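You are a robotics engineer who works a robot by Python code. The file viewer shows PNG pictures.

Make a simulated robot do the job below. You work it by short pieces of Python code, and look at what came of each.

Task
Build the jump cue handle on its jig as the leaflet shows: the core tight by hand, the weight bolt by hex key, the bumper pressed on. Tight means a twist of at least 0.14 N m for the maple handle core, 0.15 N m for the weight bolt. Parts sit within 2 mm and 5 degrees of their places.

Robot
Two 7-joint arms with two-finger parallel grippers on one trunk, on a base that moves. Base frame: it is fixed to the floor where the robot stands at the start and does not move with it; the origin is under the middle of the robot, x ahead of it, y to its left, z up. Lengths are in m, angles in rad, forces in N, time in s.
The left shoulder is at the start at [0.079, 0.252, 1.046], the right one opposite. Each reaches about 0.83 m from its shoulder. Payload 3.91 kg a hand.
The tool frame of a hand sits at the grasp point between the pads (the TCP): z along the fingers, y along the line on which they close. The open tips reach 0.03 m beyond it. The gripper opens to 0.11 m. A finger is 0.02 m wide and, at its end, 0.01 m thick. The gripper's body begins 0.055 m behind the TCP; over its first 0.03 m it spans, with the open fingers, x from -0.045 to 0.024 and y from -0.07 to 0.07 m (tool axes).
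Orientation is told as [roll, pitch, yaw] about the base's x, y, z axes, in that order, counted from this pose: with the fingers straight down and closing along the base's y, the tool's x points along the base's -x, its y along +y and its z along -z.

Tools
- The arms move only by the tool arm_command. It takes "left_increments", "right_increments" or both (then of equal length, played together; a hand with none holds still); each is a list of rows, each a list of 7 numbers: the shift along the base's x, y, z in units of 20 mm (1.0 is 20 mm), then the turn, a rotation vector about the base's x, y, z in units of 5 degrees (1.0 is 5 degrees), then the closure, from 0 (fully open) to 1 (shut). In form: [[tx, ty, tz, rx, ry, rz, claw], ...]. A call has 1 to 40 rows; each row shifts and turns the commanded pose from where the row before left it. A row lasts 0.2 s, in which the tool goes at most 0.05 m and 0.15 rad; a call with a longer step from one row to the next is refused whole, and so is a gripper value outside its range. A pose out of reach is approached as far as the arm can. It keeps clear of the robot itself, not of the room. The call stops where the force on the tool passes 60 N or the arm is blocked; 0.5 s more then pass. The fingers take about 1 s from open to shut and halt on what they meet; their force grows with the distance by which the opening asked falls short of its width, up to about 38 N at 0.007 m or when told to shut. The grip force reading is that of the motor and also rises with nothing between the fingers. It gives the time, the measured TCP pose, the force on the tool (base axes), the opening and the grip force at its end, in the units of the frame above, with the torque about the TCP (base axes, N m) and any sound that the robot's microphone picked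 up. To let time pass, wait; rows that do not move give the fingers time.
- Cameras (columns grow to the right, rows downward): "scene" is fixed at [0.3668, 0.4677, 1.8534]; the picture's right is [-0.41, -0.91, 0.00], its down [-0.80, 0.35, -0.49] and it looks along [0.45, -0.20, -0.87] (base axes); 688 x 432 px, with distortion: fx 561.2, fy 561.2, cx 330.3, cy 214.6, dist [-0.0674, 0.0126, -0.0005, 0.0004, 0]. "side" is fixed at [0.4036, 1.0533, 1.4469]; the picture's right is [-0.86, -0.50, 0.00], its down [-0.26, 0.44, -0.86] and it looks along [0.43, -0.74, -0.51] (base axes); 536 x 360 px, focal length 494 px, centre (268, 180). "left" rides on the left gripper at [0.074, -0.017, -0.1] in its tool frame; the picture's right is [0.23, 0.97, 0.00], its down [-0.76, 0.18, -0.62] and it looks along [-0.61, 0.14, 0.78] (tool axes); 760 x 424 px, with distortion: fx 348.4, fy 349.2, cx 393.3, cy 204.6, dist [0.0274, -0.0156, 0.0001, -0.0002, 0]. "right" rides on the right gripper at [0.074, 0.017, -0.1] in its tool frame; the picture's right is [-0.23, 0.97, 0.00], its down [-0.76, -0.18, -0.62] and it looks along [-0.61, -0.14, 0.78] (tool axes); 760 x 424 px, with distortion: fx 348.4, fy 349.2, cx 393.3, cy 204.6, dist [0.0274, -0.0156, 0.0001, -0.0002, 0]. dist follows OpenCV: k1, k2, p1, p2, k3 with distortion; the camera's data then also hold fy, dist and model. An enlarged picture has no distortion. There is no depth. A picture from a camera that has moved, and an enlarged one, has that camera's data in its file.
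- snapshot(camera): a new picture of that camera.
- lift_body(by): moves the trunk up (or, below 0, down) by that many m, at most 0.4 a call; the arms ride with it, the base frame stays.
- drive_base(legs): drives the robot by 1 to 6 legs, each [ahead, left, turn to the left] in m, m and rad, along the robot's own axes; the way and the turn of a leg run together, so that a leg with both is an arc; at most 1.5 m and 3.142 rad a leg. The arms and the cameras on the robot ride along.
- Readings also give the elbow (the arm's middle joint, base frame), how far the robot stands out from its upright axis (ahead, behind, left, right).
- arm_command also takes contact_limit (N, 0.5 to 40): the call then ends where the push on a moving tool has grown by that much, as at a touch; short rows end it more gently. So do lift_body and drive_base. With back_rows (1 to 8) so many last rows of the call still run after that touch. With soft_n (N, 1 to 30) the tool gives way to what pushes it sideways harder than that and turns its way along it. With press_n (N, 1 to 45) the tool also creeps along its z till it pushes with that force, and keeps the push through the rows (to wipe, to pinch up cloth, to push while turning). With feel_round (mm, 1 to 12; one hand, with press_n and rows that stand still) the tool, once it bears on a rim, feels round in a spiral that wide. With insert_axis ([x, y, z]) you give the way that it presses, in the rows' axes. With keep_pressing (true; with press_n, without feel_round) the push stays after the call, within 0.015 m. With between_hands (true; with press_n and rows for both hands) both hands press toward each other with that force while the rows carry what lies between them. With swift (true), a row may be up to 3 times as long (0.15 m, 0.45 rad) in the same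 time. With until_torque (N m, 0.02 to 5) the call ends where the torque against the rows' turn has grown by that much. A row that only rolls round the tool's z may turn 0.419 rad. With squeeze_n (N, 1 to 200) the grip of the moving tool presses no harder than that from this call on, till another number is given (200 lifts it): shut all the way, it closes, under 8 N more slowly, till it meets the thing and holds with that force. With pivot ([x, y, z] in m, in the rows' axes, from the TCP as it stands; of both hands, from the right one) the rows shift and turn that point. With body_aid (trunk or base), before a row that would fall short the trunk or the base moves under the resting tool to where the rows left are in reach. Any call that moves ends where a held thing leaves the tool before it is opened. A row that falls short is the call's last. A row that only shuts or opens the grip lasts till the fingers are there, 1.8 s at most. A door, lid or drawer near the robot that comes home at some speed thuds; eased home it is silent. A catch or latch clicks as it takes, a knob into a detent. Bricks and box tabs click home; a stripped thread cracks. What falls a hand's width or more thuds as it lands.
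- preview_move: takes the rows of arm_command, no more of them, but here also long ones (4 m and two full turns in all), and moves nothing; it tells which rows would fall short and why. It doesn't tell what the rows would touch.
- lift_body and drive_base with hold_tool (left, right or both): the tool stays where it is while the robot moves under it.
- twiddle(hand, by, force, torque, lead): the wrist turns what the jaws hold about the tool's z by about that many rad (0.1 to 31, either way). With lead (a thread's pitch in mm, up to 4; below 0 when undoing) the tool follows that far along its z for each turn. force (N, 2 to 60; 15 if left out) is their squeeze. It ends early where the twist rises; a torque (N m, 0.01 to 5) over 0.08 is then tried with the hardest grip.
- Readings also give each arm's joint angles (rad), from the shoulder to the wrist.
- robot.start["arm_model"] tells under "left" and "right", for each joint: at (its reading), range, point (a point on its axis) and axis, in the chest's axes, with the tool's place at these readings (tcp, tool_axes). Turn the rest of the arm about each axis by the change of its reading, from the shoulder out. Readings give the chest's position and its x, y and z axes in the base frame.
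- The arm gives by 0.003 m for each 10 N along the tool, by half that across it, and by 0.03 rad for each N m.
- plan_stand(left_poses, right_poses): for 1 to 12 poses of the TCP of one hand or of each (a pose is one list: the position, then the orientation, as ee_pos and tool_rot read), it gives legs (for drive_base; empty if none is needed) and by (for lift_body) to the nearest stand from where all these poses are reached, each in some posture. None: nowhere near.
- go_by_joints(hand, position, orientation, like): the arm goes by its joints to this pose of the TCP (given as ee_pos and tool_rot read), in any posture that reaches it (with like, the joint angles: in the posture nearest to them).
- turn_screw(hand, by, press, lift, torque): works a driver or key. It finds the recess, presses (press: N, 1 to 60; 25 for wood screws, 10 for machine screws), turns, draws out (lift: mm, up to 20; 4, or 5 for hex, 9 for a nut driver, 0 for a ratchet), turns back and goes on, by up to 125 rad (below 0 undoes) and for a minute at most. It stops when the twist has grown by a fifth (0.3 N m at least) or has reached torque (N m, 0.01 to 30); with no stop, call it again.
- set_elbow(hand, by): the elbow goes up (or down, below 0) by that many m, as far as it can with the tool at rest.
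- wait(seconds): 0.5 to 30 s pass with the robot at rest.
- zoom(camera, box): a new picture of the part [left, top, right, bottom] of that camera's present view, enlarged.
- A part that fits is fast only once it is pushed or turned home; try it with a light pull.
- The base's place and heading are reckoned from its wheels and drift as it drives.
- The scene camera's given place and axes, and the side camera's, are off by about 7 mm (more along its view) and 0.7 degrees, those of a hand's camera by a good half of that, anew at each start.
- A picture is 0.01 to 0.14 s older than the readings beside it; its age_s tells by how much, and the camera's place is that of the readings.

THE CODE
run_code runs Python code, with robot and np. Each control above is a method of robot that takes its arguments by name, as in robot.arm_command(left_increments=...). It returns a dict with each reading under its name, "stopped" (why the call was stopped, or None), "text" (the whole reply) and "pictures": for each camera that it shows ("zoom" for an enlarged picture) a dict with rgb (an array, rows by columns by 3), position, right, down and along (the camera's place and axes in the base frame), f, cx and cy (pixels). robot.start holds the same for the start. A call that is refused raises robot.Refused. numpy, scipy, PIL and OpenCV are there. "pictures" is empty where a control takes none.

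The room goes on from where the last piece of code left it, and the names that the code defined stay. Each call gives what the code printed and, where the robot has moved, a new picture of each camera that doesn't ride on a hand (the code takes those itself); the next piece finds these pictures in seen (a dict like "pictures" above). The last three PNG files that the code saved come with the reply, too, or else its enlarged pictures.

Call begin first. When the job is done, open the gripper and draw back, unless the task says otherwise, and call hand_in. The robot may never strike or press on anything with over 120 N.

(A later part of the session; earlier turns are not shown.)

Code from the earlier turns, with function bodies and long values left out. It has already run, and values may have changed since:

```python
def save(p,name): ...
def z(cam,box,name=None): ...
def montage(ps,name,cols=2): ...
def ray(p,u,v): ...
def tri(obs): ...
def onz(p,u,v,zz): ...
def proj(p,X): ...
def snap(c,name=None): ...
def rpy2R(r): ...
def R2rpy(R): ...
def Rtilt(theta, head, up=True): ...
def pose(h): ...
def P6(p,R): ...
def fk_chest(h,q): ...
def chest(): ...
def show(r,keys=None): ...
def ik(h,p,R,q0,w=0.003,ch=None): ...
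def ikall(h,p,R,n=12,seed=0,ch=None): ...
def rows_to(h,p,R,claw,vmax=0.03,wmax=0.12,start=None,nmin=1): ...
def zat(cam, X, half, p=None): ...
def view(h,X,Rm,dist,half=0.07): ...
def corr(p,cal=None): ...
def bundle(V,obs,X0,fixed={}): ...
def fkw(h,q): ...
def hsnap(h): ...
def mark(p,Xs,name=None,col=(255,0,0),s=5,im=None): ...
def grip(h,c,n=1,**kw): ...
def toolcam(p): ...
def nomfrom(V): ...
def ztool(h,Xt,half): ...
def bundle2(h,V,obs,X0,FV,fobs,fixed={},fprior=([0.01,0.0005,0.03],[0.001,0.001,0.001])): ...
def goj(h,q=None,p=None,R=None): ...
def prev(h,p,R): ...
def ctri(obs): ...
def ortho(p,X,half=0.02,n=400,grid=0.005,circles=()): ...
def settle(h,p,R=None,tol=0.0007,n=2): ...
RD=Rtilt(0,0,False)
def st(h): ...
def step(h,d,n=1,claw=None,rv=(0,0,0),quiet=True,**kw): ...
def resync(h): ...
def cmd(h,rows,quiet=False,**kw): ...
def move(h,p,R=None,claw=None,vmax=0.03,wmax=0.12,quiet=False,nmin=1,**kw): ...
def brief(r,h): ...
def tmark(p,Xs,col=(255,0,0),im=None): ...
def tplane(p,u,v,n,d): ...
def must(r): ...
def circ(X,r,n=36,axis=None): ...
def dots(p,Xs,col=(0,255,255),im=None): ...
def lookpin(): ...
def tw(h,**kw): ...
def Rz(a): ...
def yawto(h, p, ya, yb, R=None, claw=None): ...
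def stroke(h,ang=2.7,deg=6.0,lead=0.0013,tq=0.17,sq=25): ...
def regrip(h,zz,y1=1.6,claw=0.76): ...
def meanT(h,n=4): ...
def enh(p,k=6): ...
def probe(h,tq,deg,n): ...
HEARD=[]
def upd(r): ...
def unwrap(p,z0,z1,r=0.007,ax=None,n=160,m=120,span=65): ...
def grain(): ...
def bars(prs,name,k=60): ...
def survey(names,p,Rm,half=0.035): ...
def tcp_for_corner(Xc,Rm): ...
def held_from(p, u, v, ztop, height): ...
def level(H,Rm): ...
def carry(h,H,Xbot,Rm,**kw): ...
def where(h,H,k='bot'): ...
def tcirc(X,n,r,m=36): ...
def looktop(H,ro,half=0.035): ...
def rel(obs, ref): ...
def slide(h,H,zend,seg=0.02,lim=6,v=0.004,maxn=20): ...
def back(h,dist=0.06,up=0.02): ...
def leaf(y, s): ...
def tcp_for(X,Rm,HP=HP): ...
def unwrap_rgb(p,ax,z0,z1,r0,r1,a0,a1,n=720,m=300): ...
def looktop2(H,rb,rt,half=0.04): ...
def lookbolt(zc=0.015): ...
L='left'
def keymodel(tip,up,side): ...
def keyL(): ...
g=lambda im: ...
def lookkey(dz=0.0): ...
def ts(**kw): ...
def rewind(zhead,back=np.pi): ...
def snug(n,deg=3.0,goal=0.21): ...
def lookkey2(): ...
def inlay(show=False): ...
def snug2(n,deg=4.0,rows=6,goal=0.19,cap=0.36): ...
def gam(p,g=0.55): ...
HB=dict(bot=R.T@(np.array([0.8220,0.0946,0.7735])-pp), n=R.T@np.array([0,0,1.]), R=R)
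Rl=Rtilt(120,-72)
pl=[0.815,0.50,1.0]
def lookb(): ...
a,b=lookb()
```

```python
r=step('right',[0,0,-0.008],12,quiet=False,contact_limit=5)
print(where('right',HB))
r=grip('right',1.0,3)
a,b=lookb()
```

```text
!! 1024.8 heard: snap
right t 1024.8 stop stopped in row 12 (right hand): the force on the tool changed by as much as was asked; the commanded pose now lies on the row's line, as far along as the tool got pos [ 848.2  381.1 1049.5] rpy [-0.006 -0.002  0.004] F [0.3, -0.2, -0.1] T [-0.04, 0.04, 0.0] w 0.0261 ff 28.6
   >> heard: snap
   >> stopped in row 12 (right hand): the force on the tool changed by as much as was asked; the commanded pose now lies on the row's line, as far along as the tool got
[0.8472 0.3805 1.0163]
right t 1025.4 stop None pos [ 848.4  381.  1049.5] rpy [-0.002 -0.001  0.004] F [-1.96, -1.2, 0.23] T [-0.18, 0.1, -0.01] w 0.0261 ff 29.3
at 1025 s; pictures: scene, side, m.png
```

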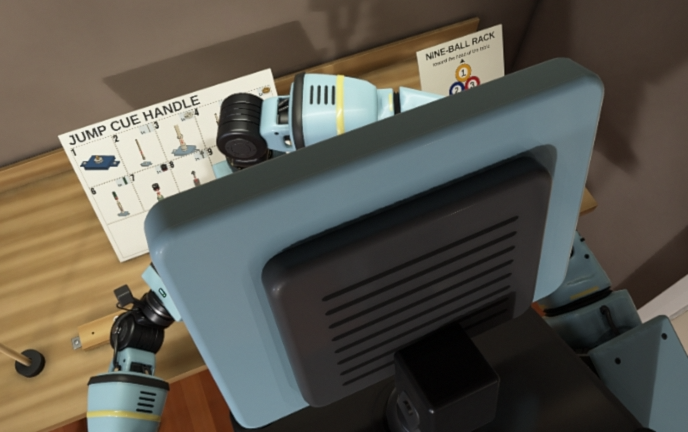

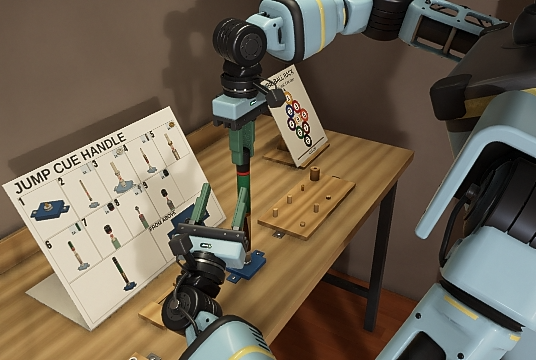

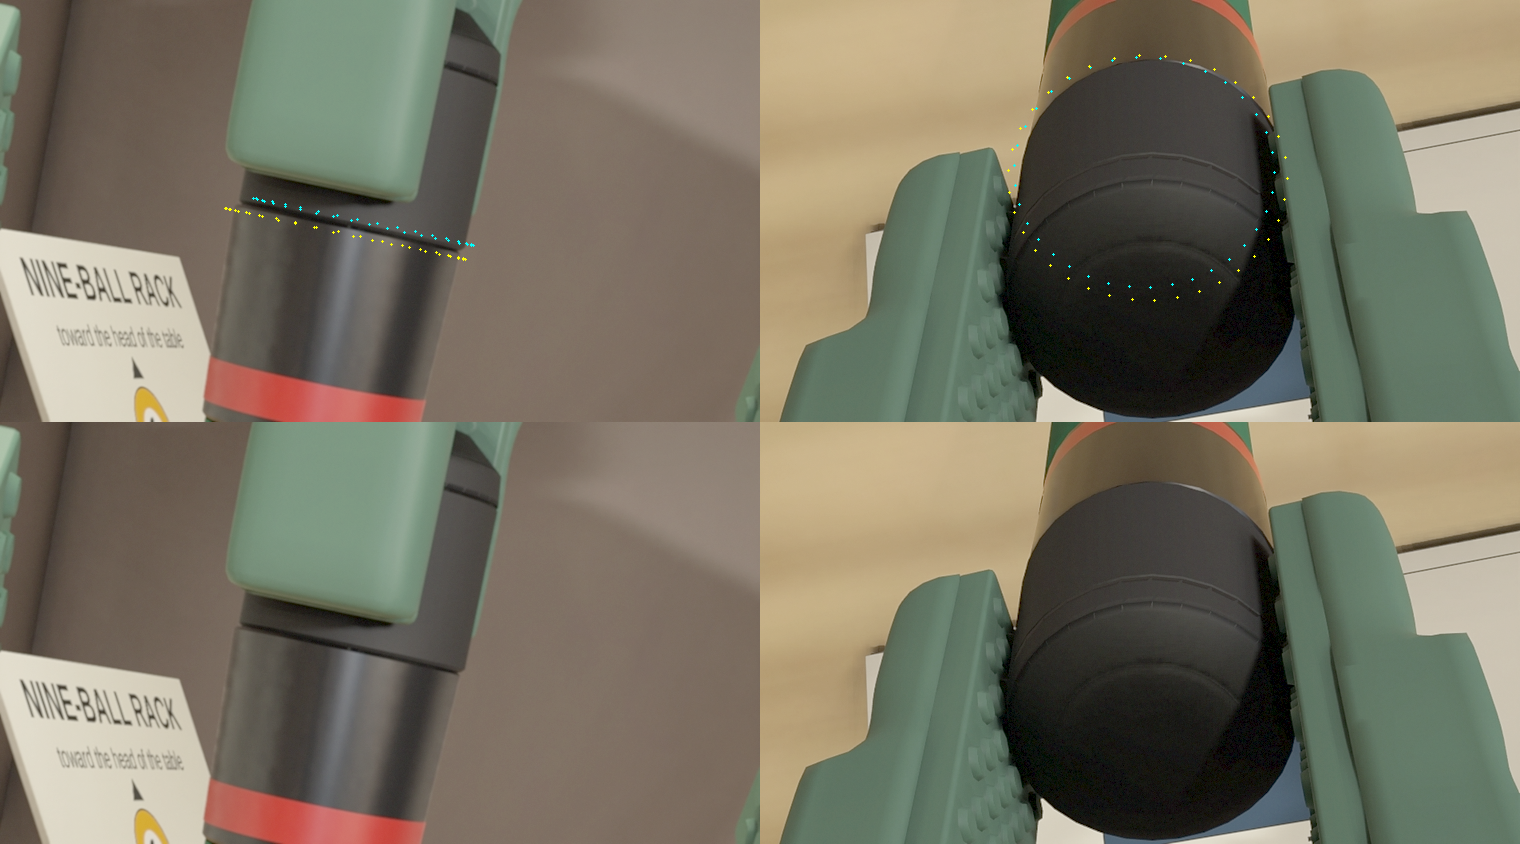

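```python
r=step('right',[0.0003,0.0002,0],1,quiet=False)
r=step('right',[0,0,-0.006],10,quiet=False,contact_limit=15)
r=grip('right',1.0,3)
a1=zat(L,[0.8492,0.3805,1.018],0.035)
for i in range(10):
    r=cmd('right',[[0,0,0.04,0,0,0,1.0],[0,0,0,0,0,0,1.0],[0,0,0,0,0,0,1.0],[0,0,0,0,0,0,1.0]],quiet=True)
    F=r.get('right_mean force',r['right_force']); print(r['right_ee_pos'],F,r['stopped'])
    if F[2]<-1.5 or r['right_ee_pos'][2]>1.0512: break
a2=zat(L,[0.8492,0.3805,1.018],0.035)
montage([gam(a1),gam(a2)],'m.png')
```

```text
right t 1025.7 stop None pos [ 848.4  381.  1049.5] rpy [-0.002 -0.001  0.004] F [-2.4, -1.6, 0.0] T [-0.15, 0.11, 0.0] w 0.0261 ff 28.4
right t 1027.9 stop None pos [ 848.1  381.1 1049.4] rpy [ 0.    -0.007  0.002] F [-0.5, -2.3, 14.0] T [-0.18, 0.06, 0.02] w 0.0261 ff 28.6
right t 1028.6 stop None pos [ 848.1  381.1 1049.4] rpy [ 0.002 -0.007  0.001] F [-1.34, -3.49, 14.38] T [-0.12, 0.08, -0.01] w 0.0261 ff 28.8
[0.8481, 0.3811, 1.0494] [-1.17, -2.79, 11.91] None
[0.8481, 0.3811, 1.0494] [-1.14, -3.17, 9.12] None
[0.8481, 0.3811, 1.0494] [-1.11, -2.54, 9.72] None
[0.8481, 0.3811, 1.0494] [-1.78, -2.71, 7.39] None
[0.8482, 0.3811, 1.0494] [-1.28, -2.91, 5.39] None
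[0.8483, 0.3811, 1.0494] [-3.03, -2.33, 3.48] None
[0.8484, 0.381, 1.0495] [-3.1, -2.37, 1.67] None
[0.8484, 0.381, 1.0495] [-2.85, -2.58, 0.12] None
[0.8483, 0.3811, 1.0495] [-1.58, -2.52, -0.32] None
[0.8482, 0.3811, 1.0495] [-1.71, -2.8, -2.07] None
at 1038 s; pictures: scene, side, m.png
```

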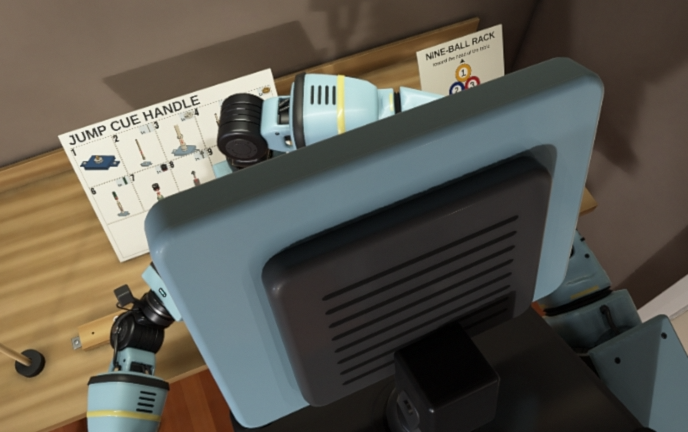

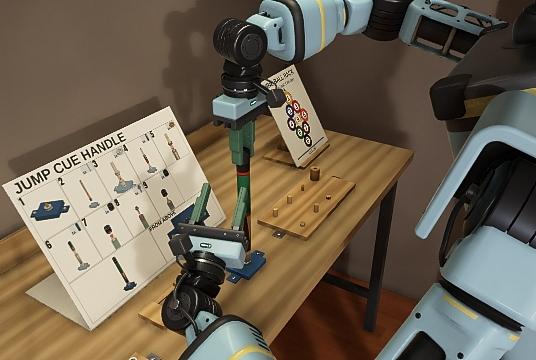

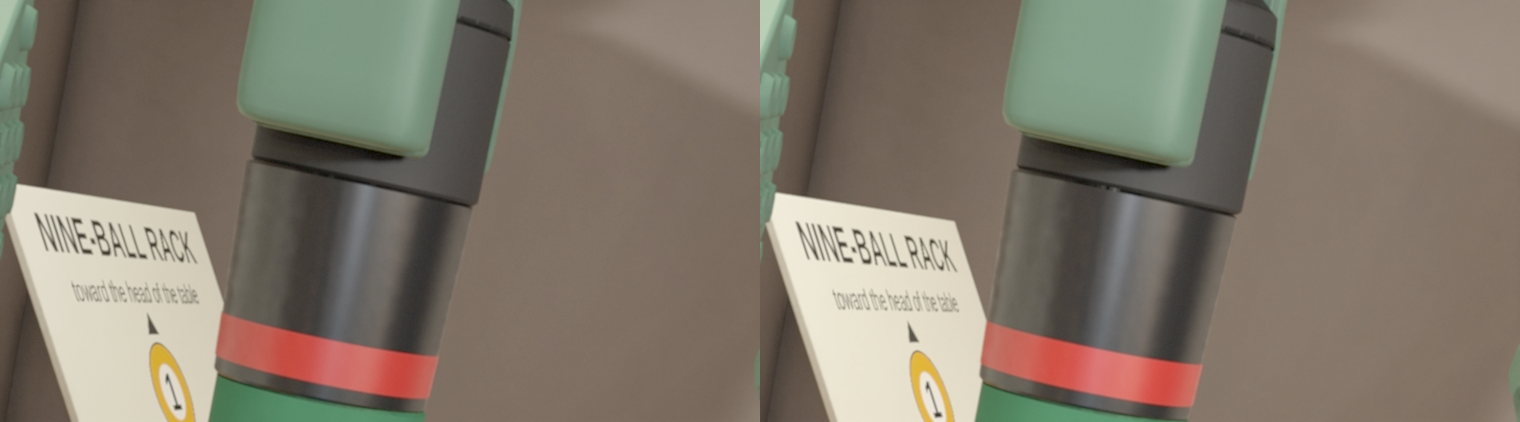

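```python
r=step('right',[-0.0002,-0.0005,-0.002],3,quiet=False)
grip('right',0.72,1); grip('right',0.55,2)
resync('right')
p,R=pose('right')
must(move('right',[p[0],p[1],1.13],R,vmax=0.010,contact_limit=5))
a=zat(L,[0.8492,0.3805,1.01],0.06); b=zat('side',[0.8492,0.3805,0.91],0.22); c=zat('right',[0.8492,0.3805,1.0],0.08); d=hsnap(L)
montage([gam(a,0.7),b,gam(c,0.7),d],'m.png'); print(HEARD)
```

```text
right t 1038.3 stop None pos [ 848.3  380.9 1049.4] rpy [ 0.003 -0.005  0.002] F [-1.8, -1.1, 2.8] T [-0.06, 0.08, -0.05] w 0.0261 ff 29.3
right t 1038.9 stop None pos [ 848.5  380.7 1047. ] rpy [ 0.003 -0.004  0.002] F [-1.02, -0.02, 0.83] T [-0.02, 0.04, 0.0] w 0.0312 ff 0.0
right t 1039.7 stop None pos [ 848.3  380.7 1047. ] rpy [ 0.003 -0.004  0.002] F [-0.23, 0.16, -0.1] T [0.02, -0.02, 0.0] w 0.049 ff 0.0
right t 1043.4 stop None pos [ 849.8  381.1 1130.6] rpy [ 0.003 -0.005  0.002] F [0.2, 0.2, -0.2] T [0.03, 0.0, 0.04] w 0.049 ff 0.1
[(1024.8, 'heard: snap')]
at 1043 s; pictures: scene, side, m.png
```

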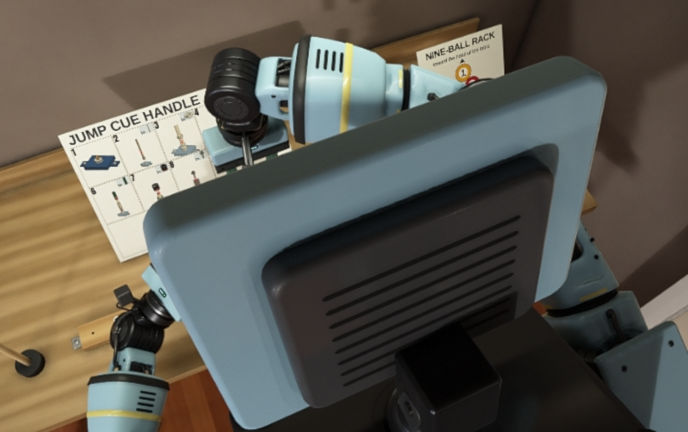

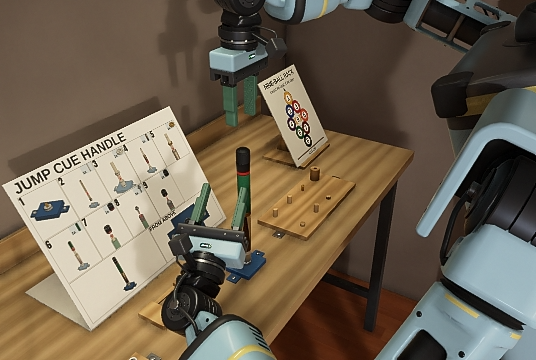

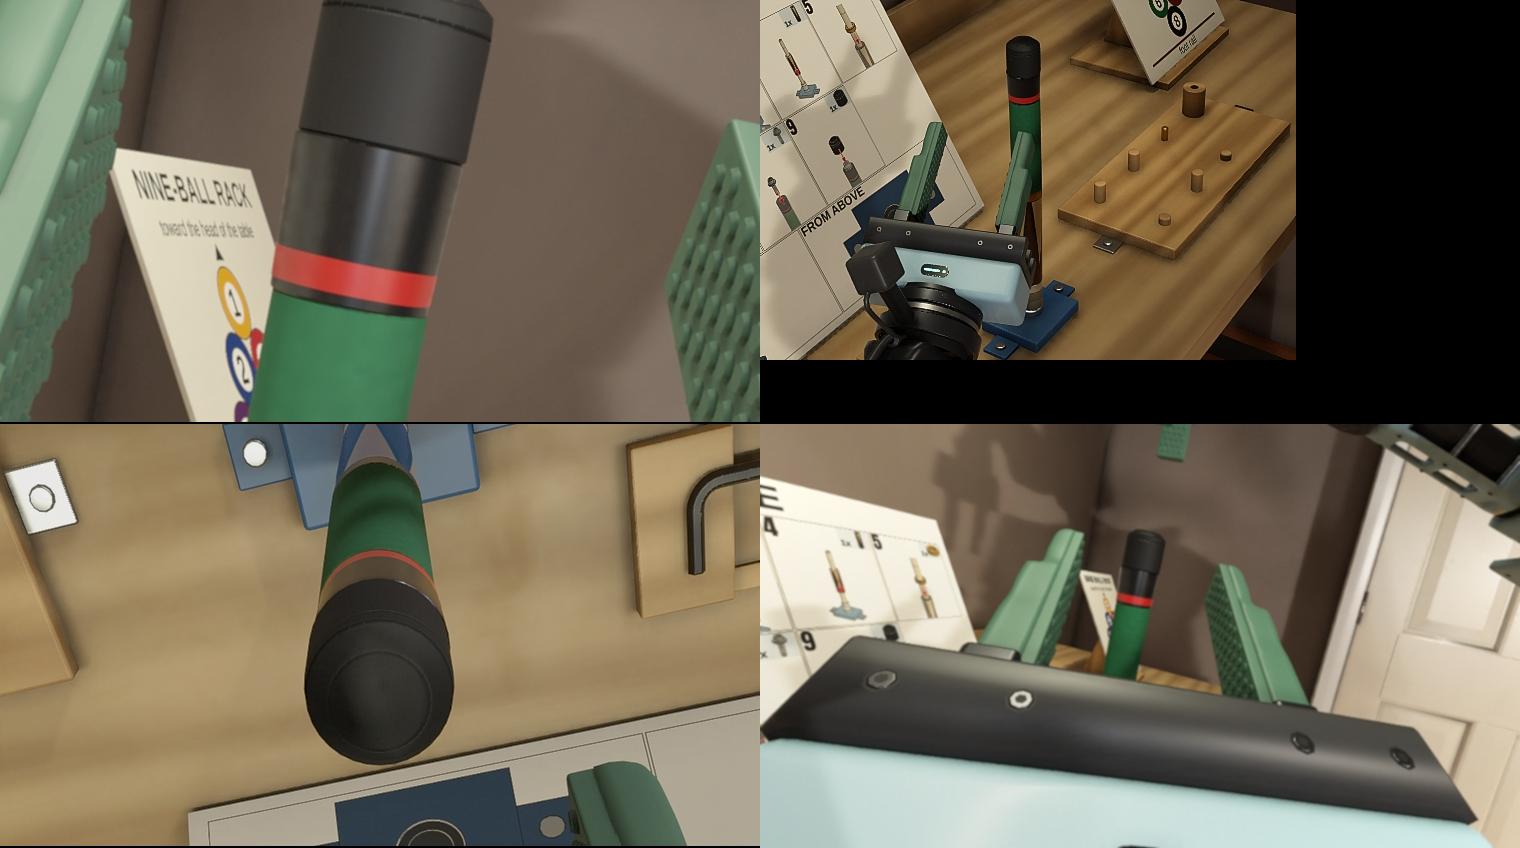

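```python
must(move('right',[0.80,0.16,1.14],RD,claw=0.0,vmax=0.025))
Rl=Rtilt(85,-72)
print(prev(L,[0.80,0.58,0.97],Rl))
must(move(L,[0.80,0.58,0.97],Rl,claw=0.0,vmax=0.015,wmax=0.08))
a=zat(L,[0.8492,0.3805,0.81],0.06); b=zat(L,[0.8492,0.3805,0.90],0.06); c=zat(L,[0.8492,0.3805,1.0],0.07); d=hsnap(L)
montage([gam(a,0.8),gam(b,0.8),gam(c,0.8),d],'m.png')
```

```text
right t 1045.9 stop None pos [ 801.8  160.4 1142.7] rpy [0.    0.    0.006] F [-0.2, 0.2, -0.3] T [-0.05, 0.02, 0.0] w 0.1103 ff 0.0
every row is in reach
left t 1048.0 stop None pos [798.6 578.7 969.8] rpy [-0.002  1.479  1.883] F [-0.7, -0.3, -0.3] T [0.04, 0.01, 0.01] w 0.1102 ff 0.0
at 1048 s; pictures: scene, side, m.png
```

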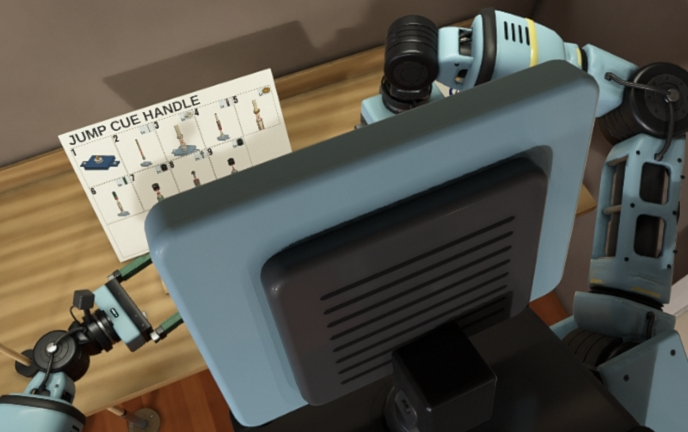

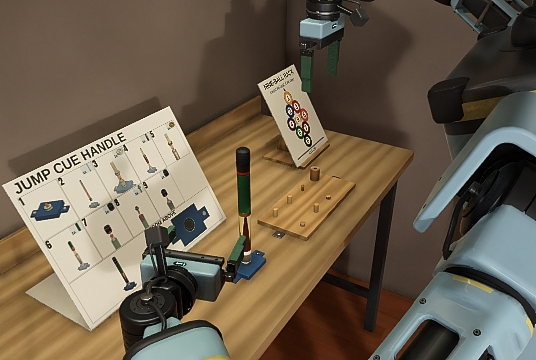

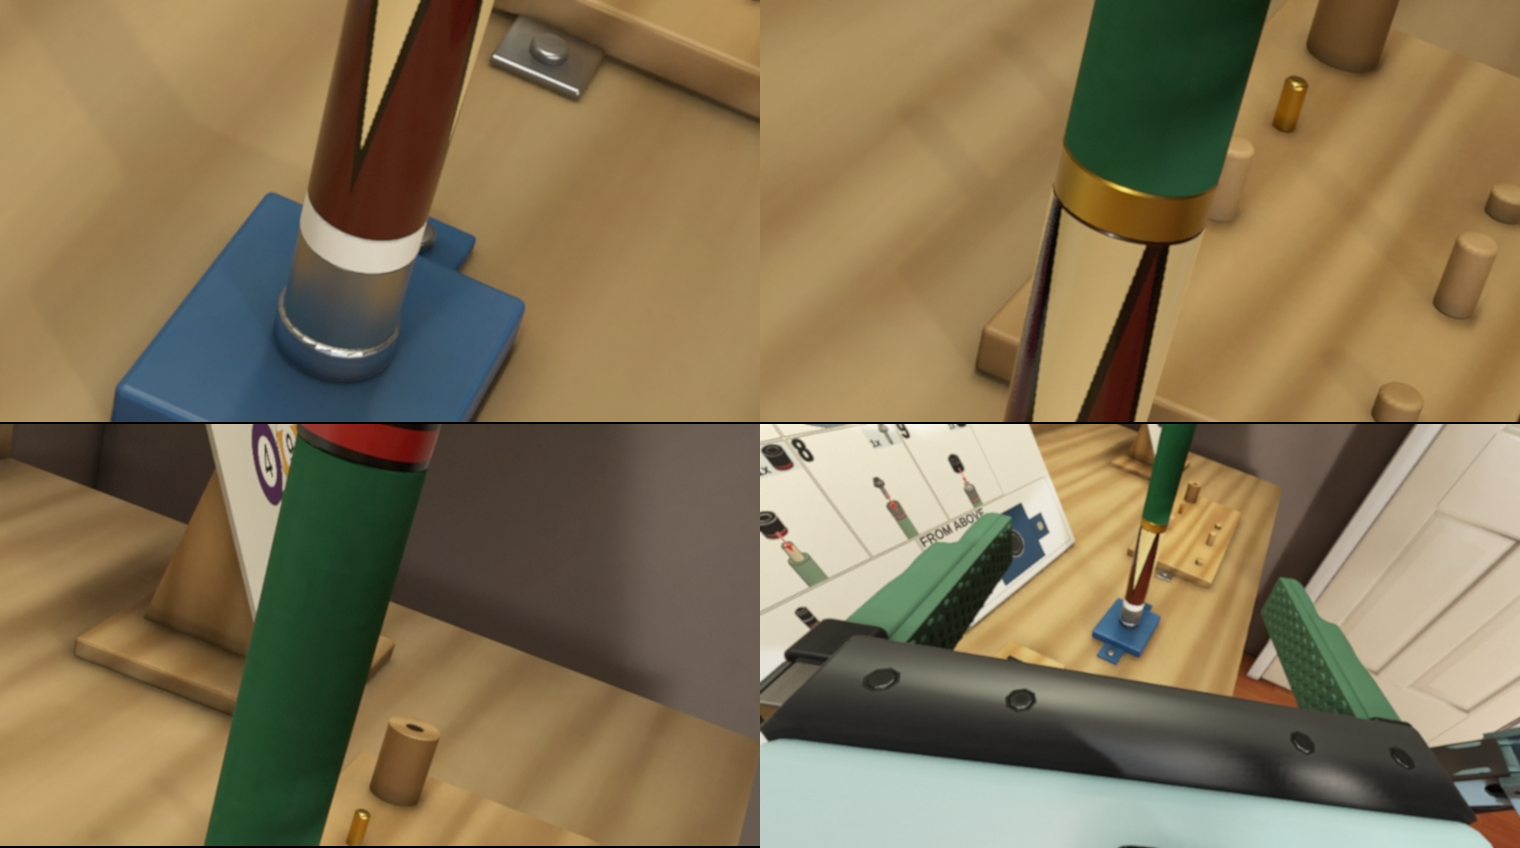

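```python
Rl=Rtilt(40,-60); print(prev(L,[0.80,0.62,1.13],Rl))
must(move(L,[0.80,0.62,1.13],Rl,vmax=0.02,wmax=0.08))
r=robot.wait(seconds=2); upd(r)
a=hsnap(L); b=snap('side'); c=zat(L,[0.90,0.54,0.775],0.10); d=hsnap('right')
montage([a,b,c,d],'m.png'); print(HEARD)
```

```text
every row is in reach
left t 1050.7 stop None pos [ 799.6  620.1 1130.7] rpy [-0.005  0.694  2.09 ] F [0.0, 0.4, 0.1] T [0.03, 0.0, 0.02] w 0.1102 ff 0.1
[(1024.8, 'heard: snap')]
at 1053 s; pictures: scene, side, m.png
```

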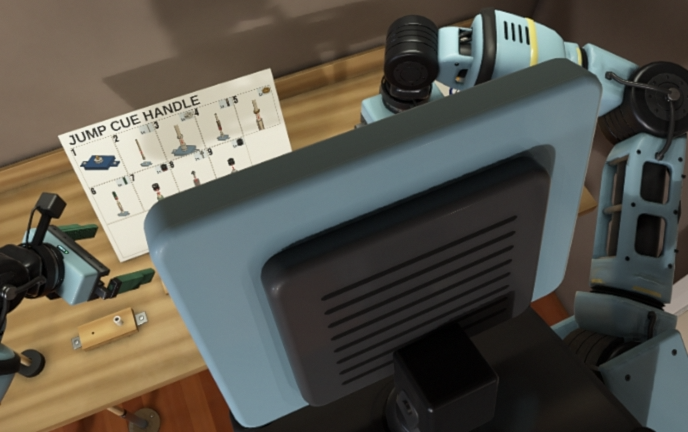

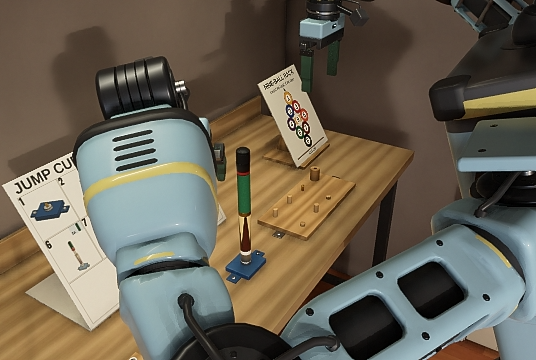

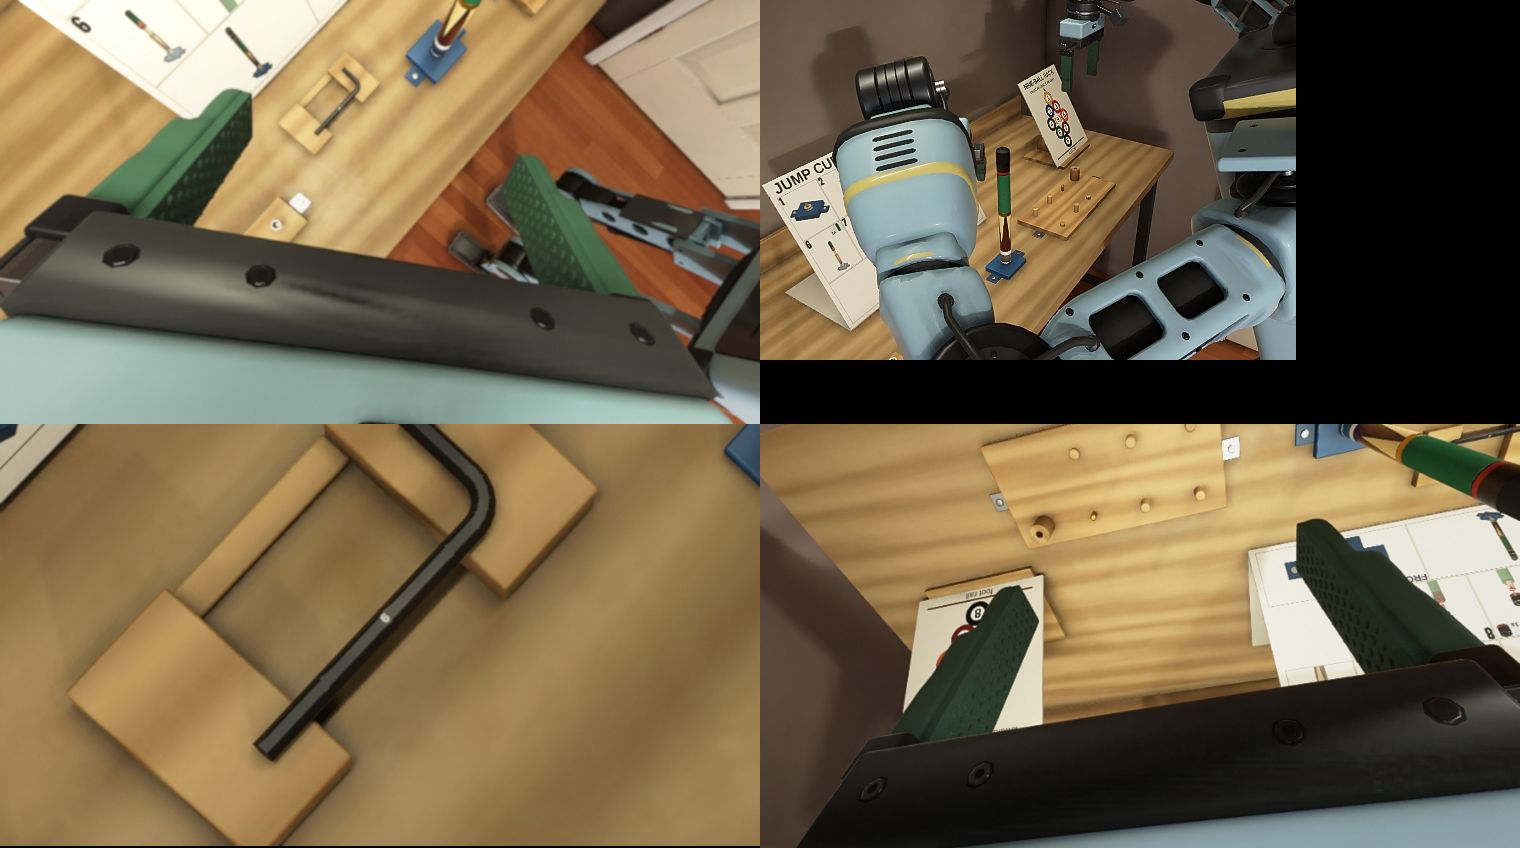

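Request:
hand_in()

```text
Handed in.
```

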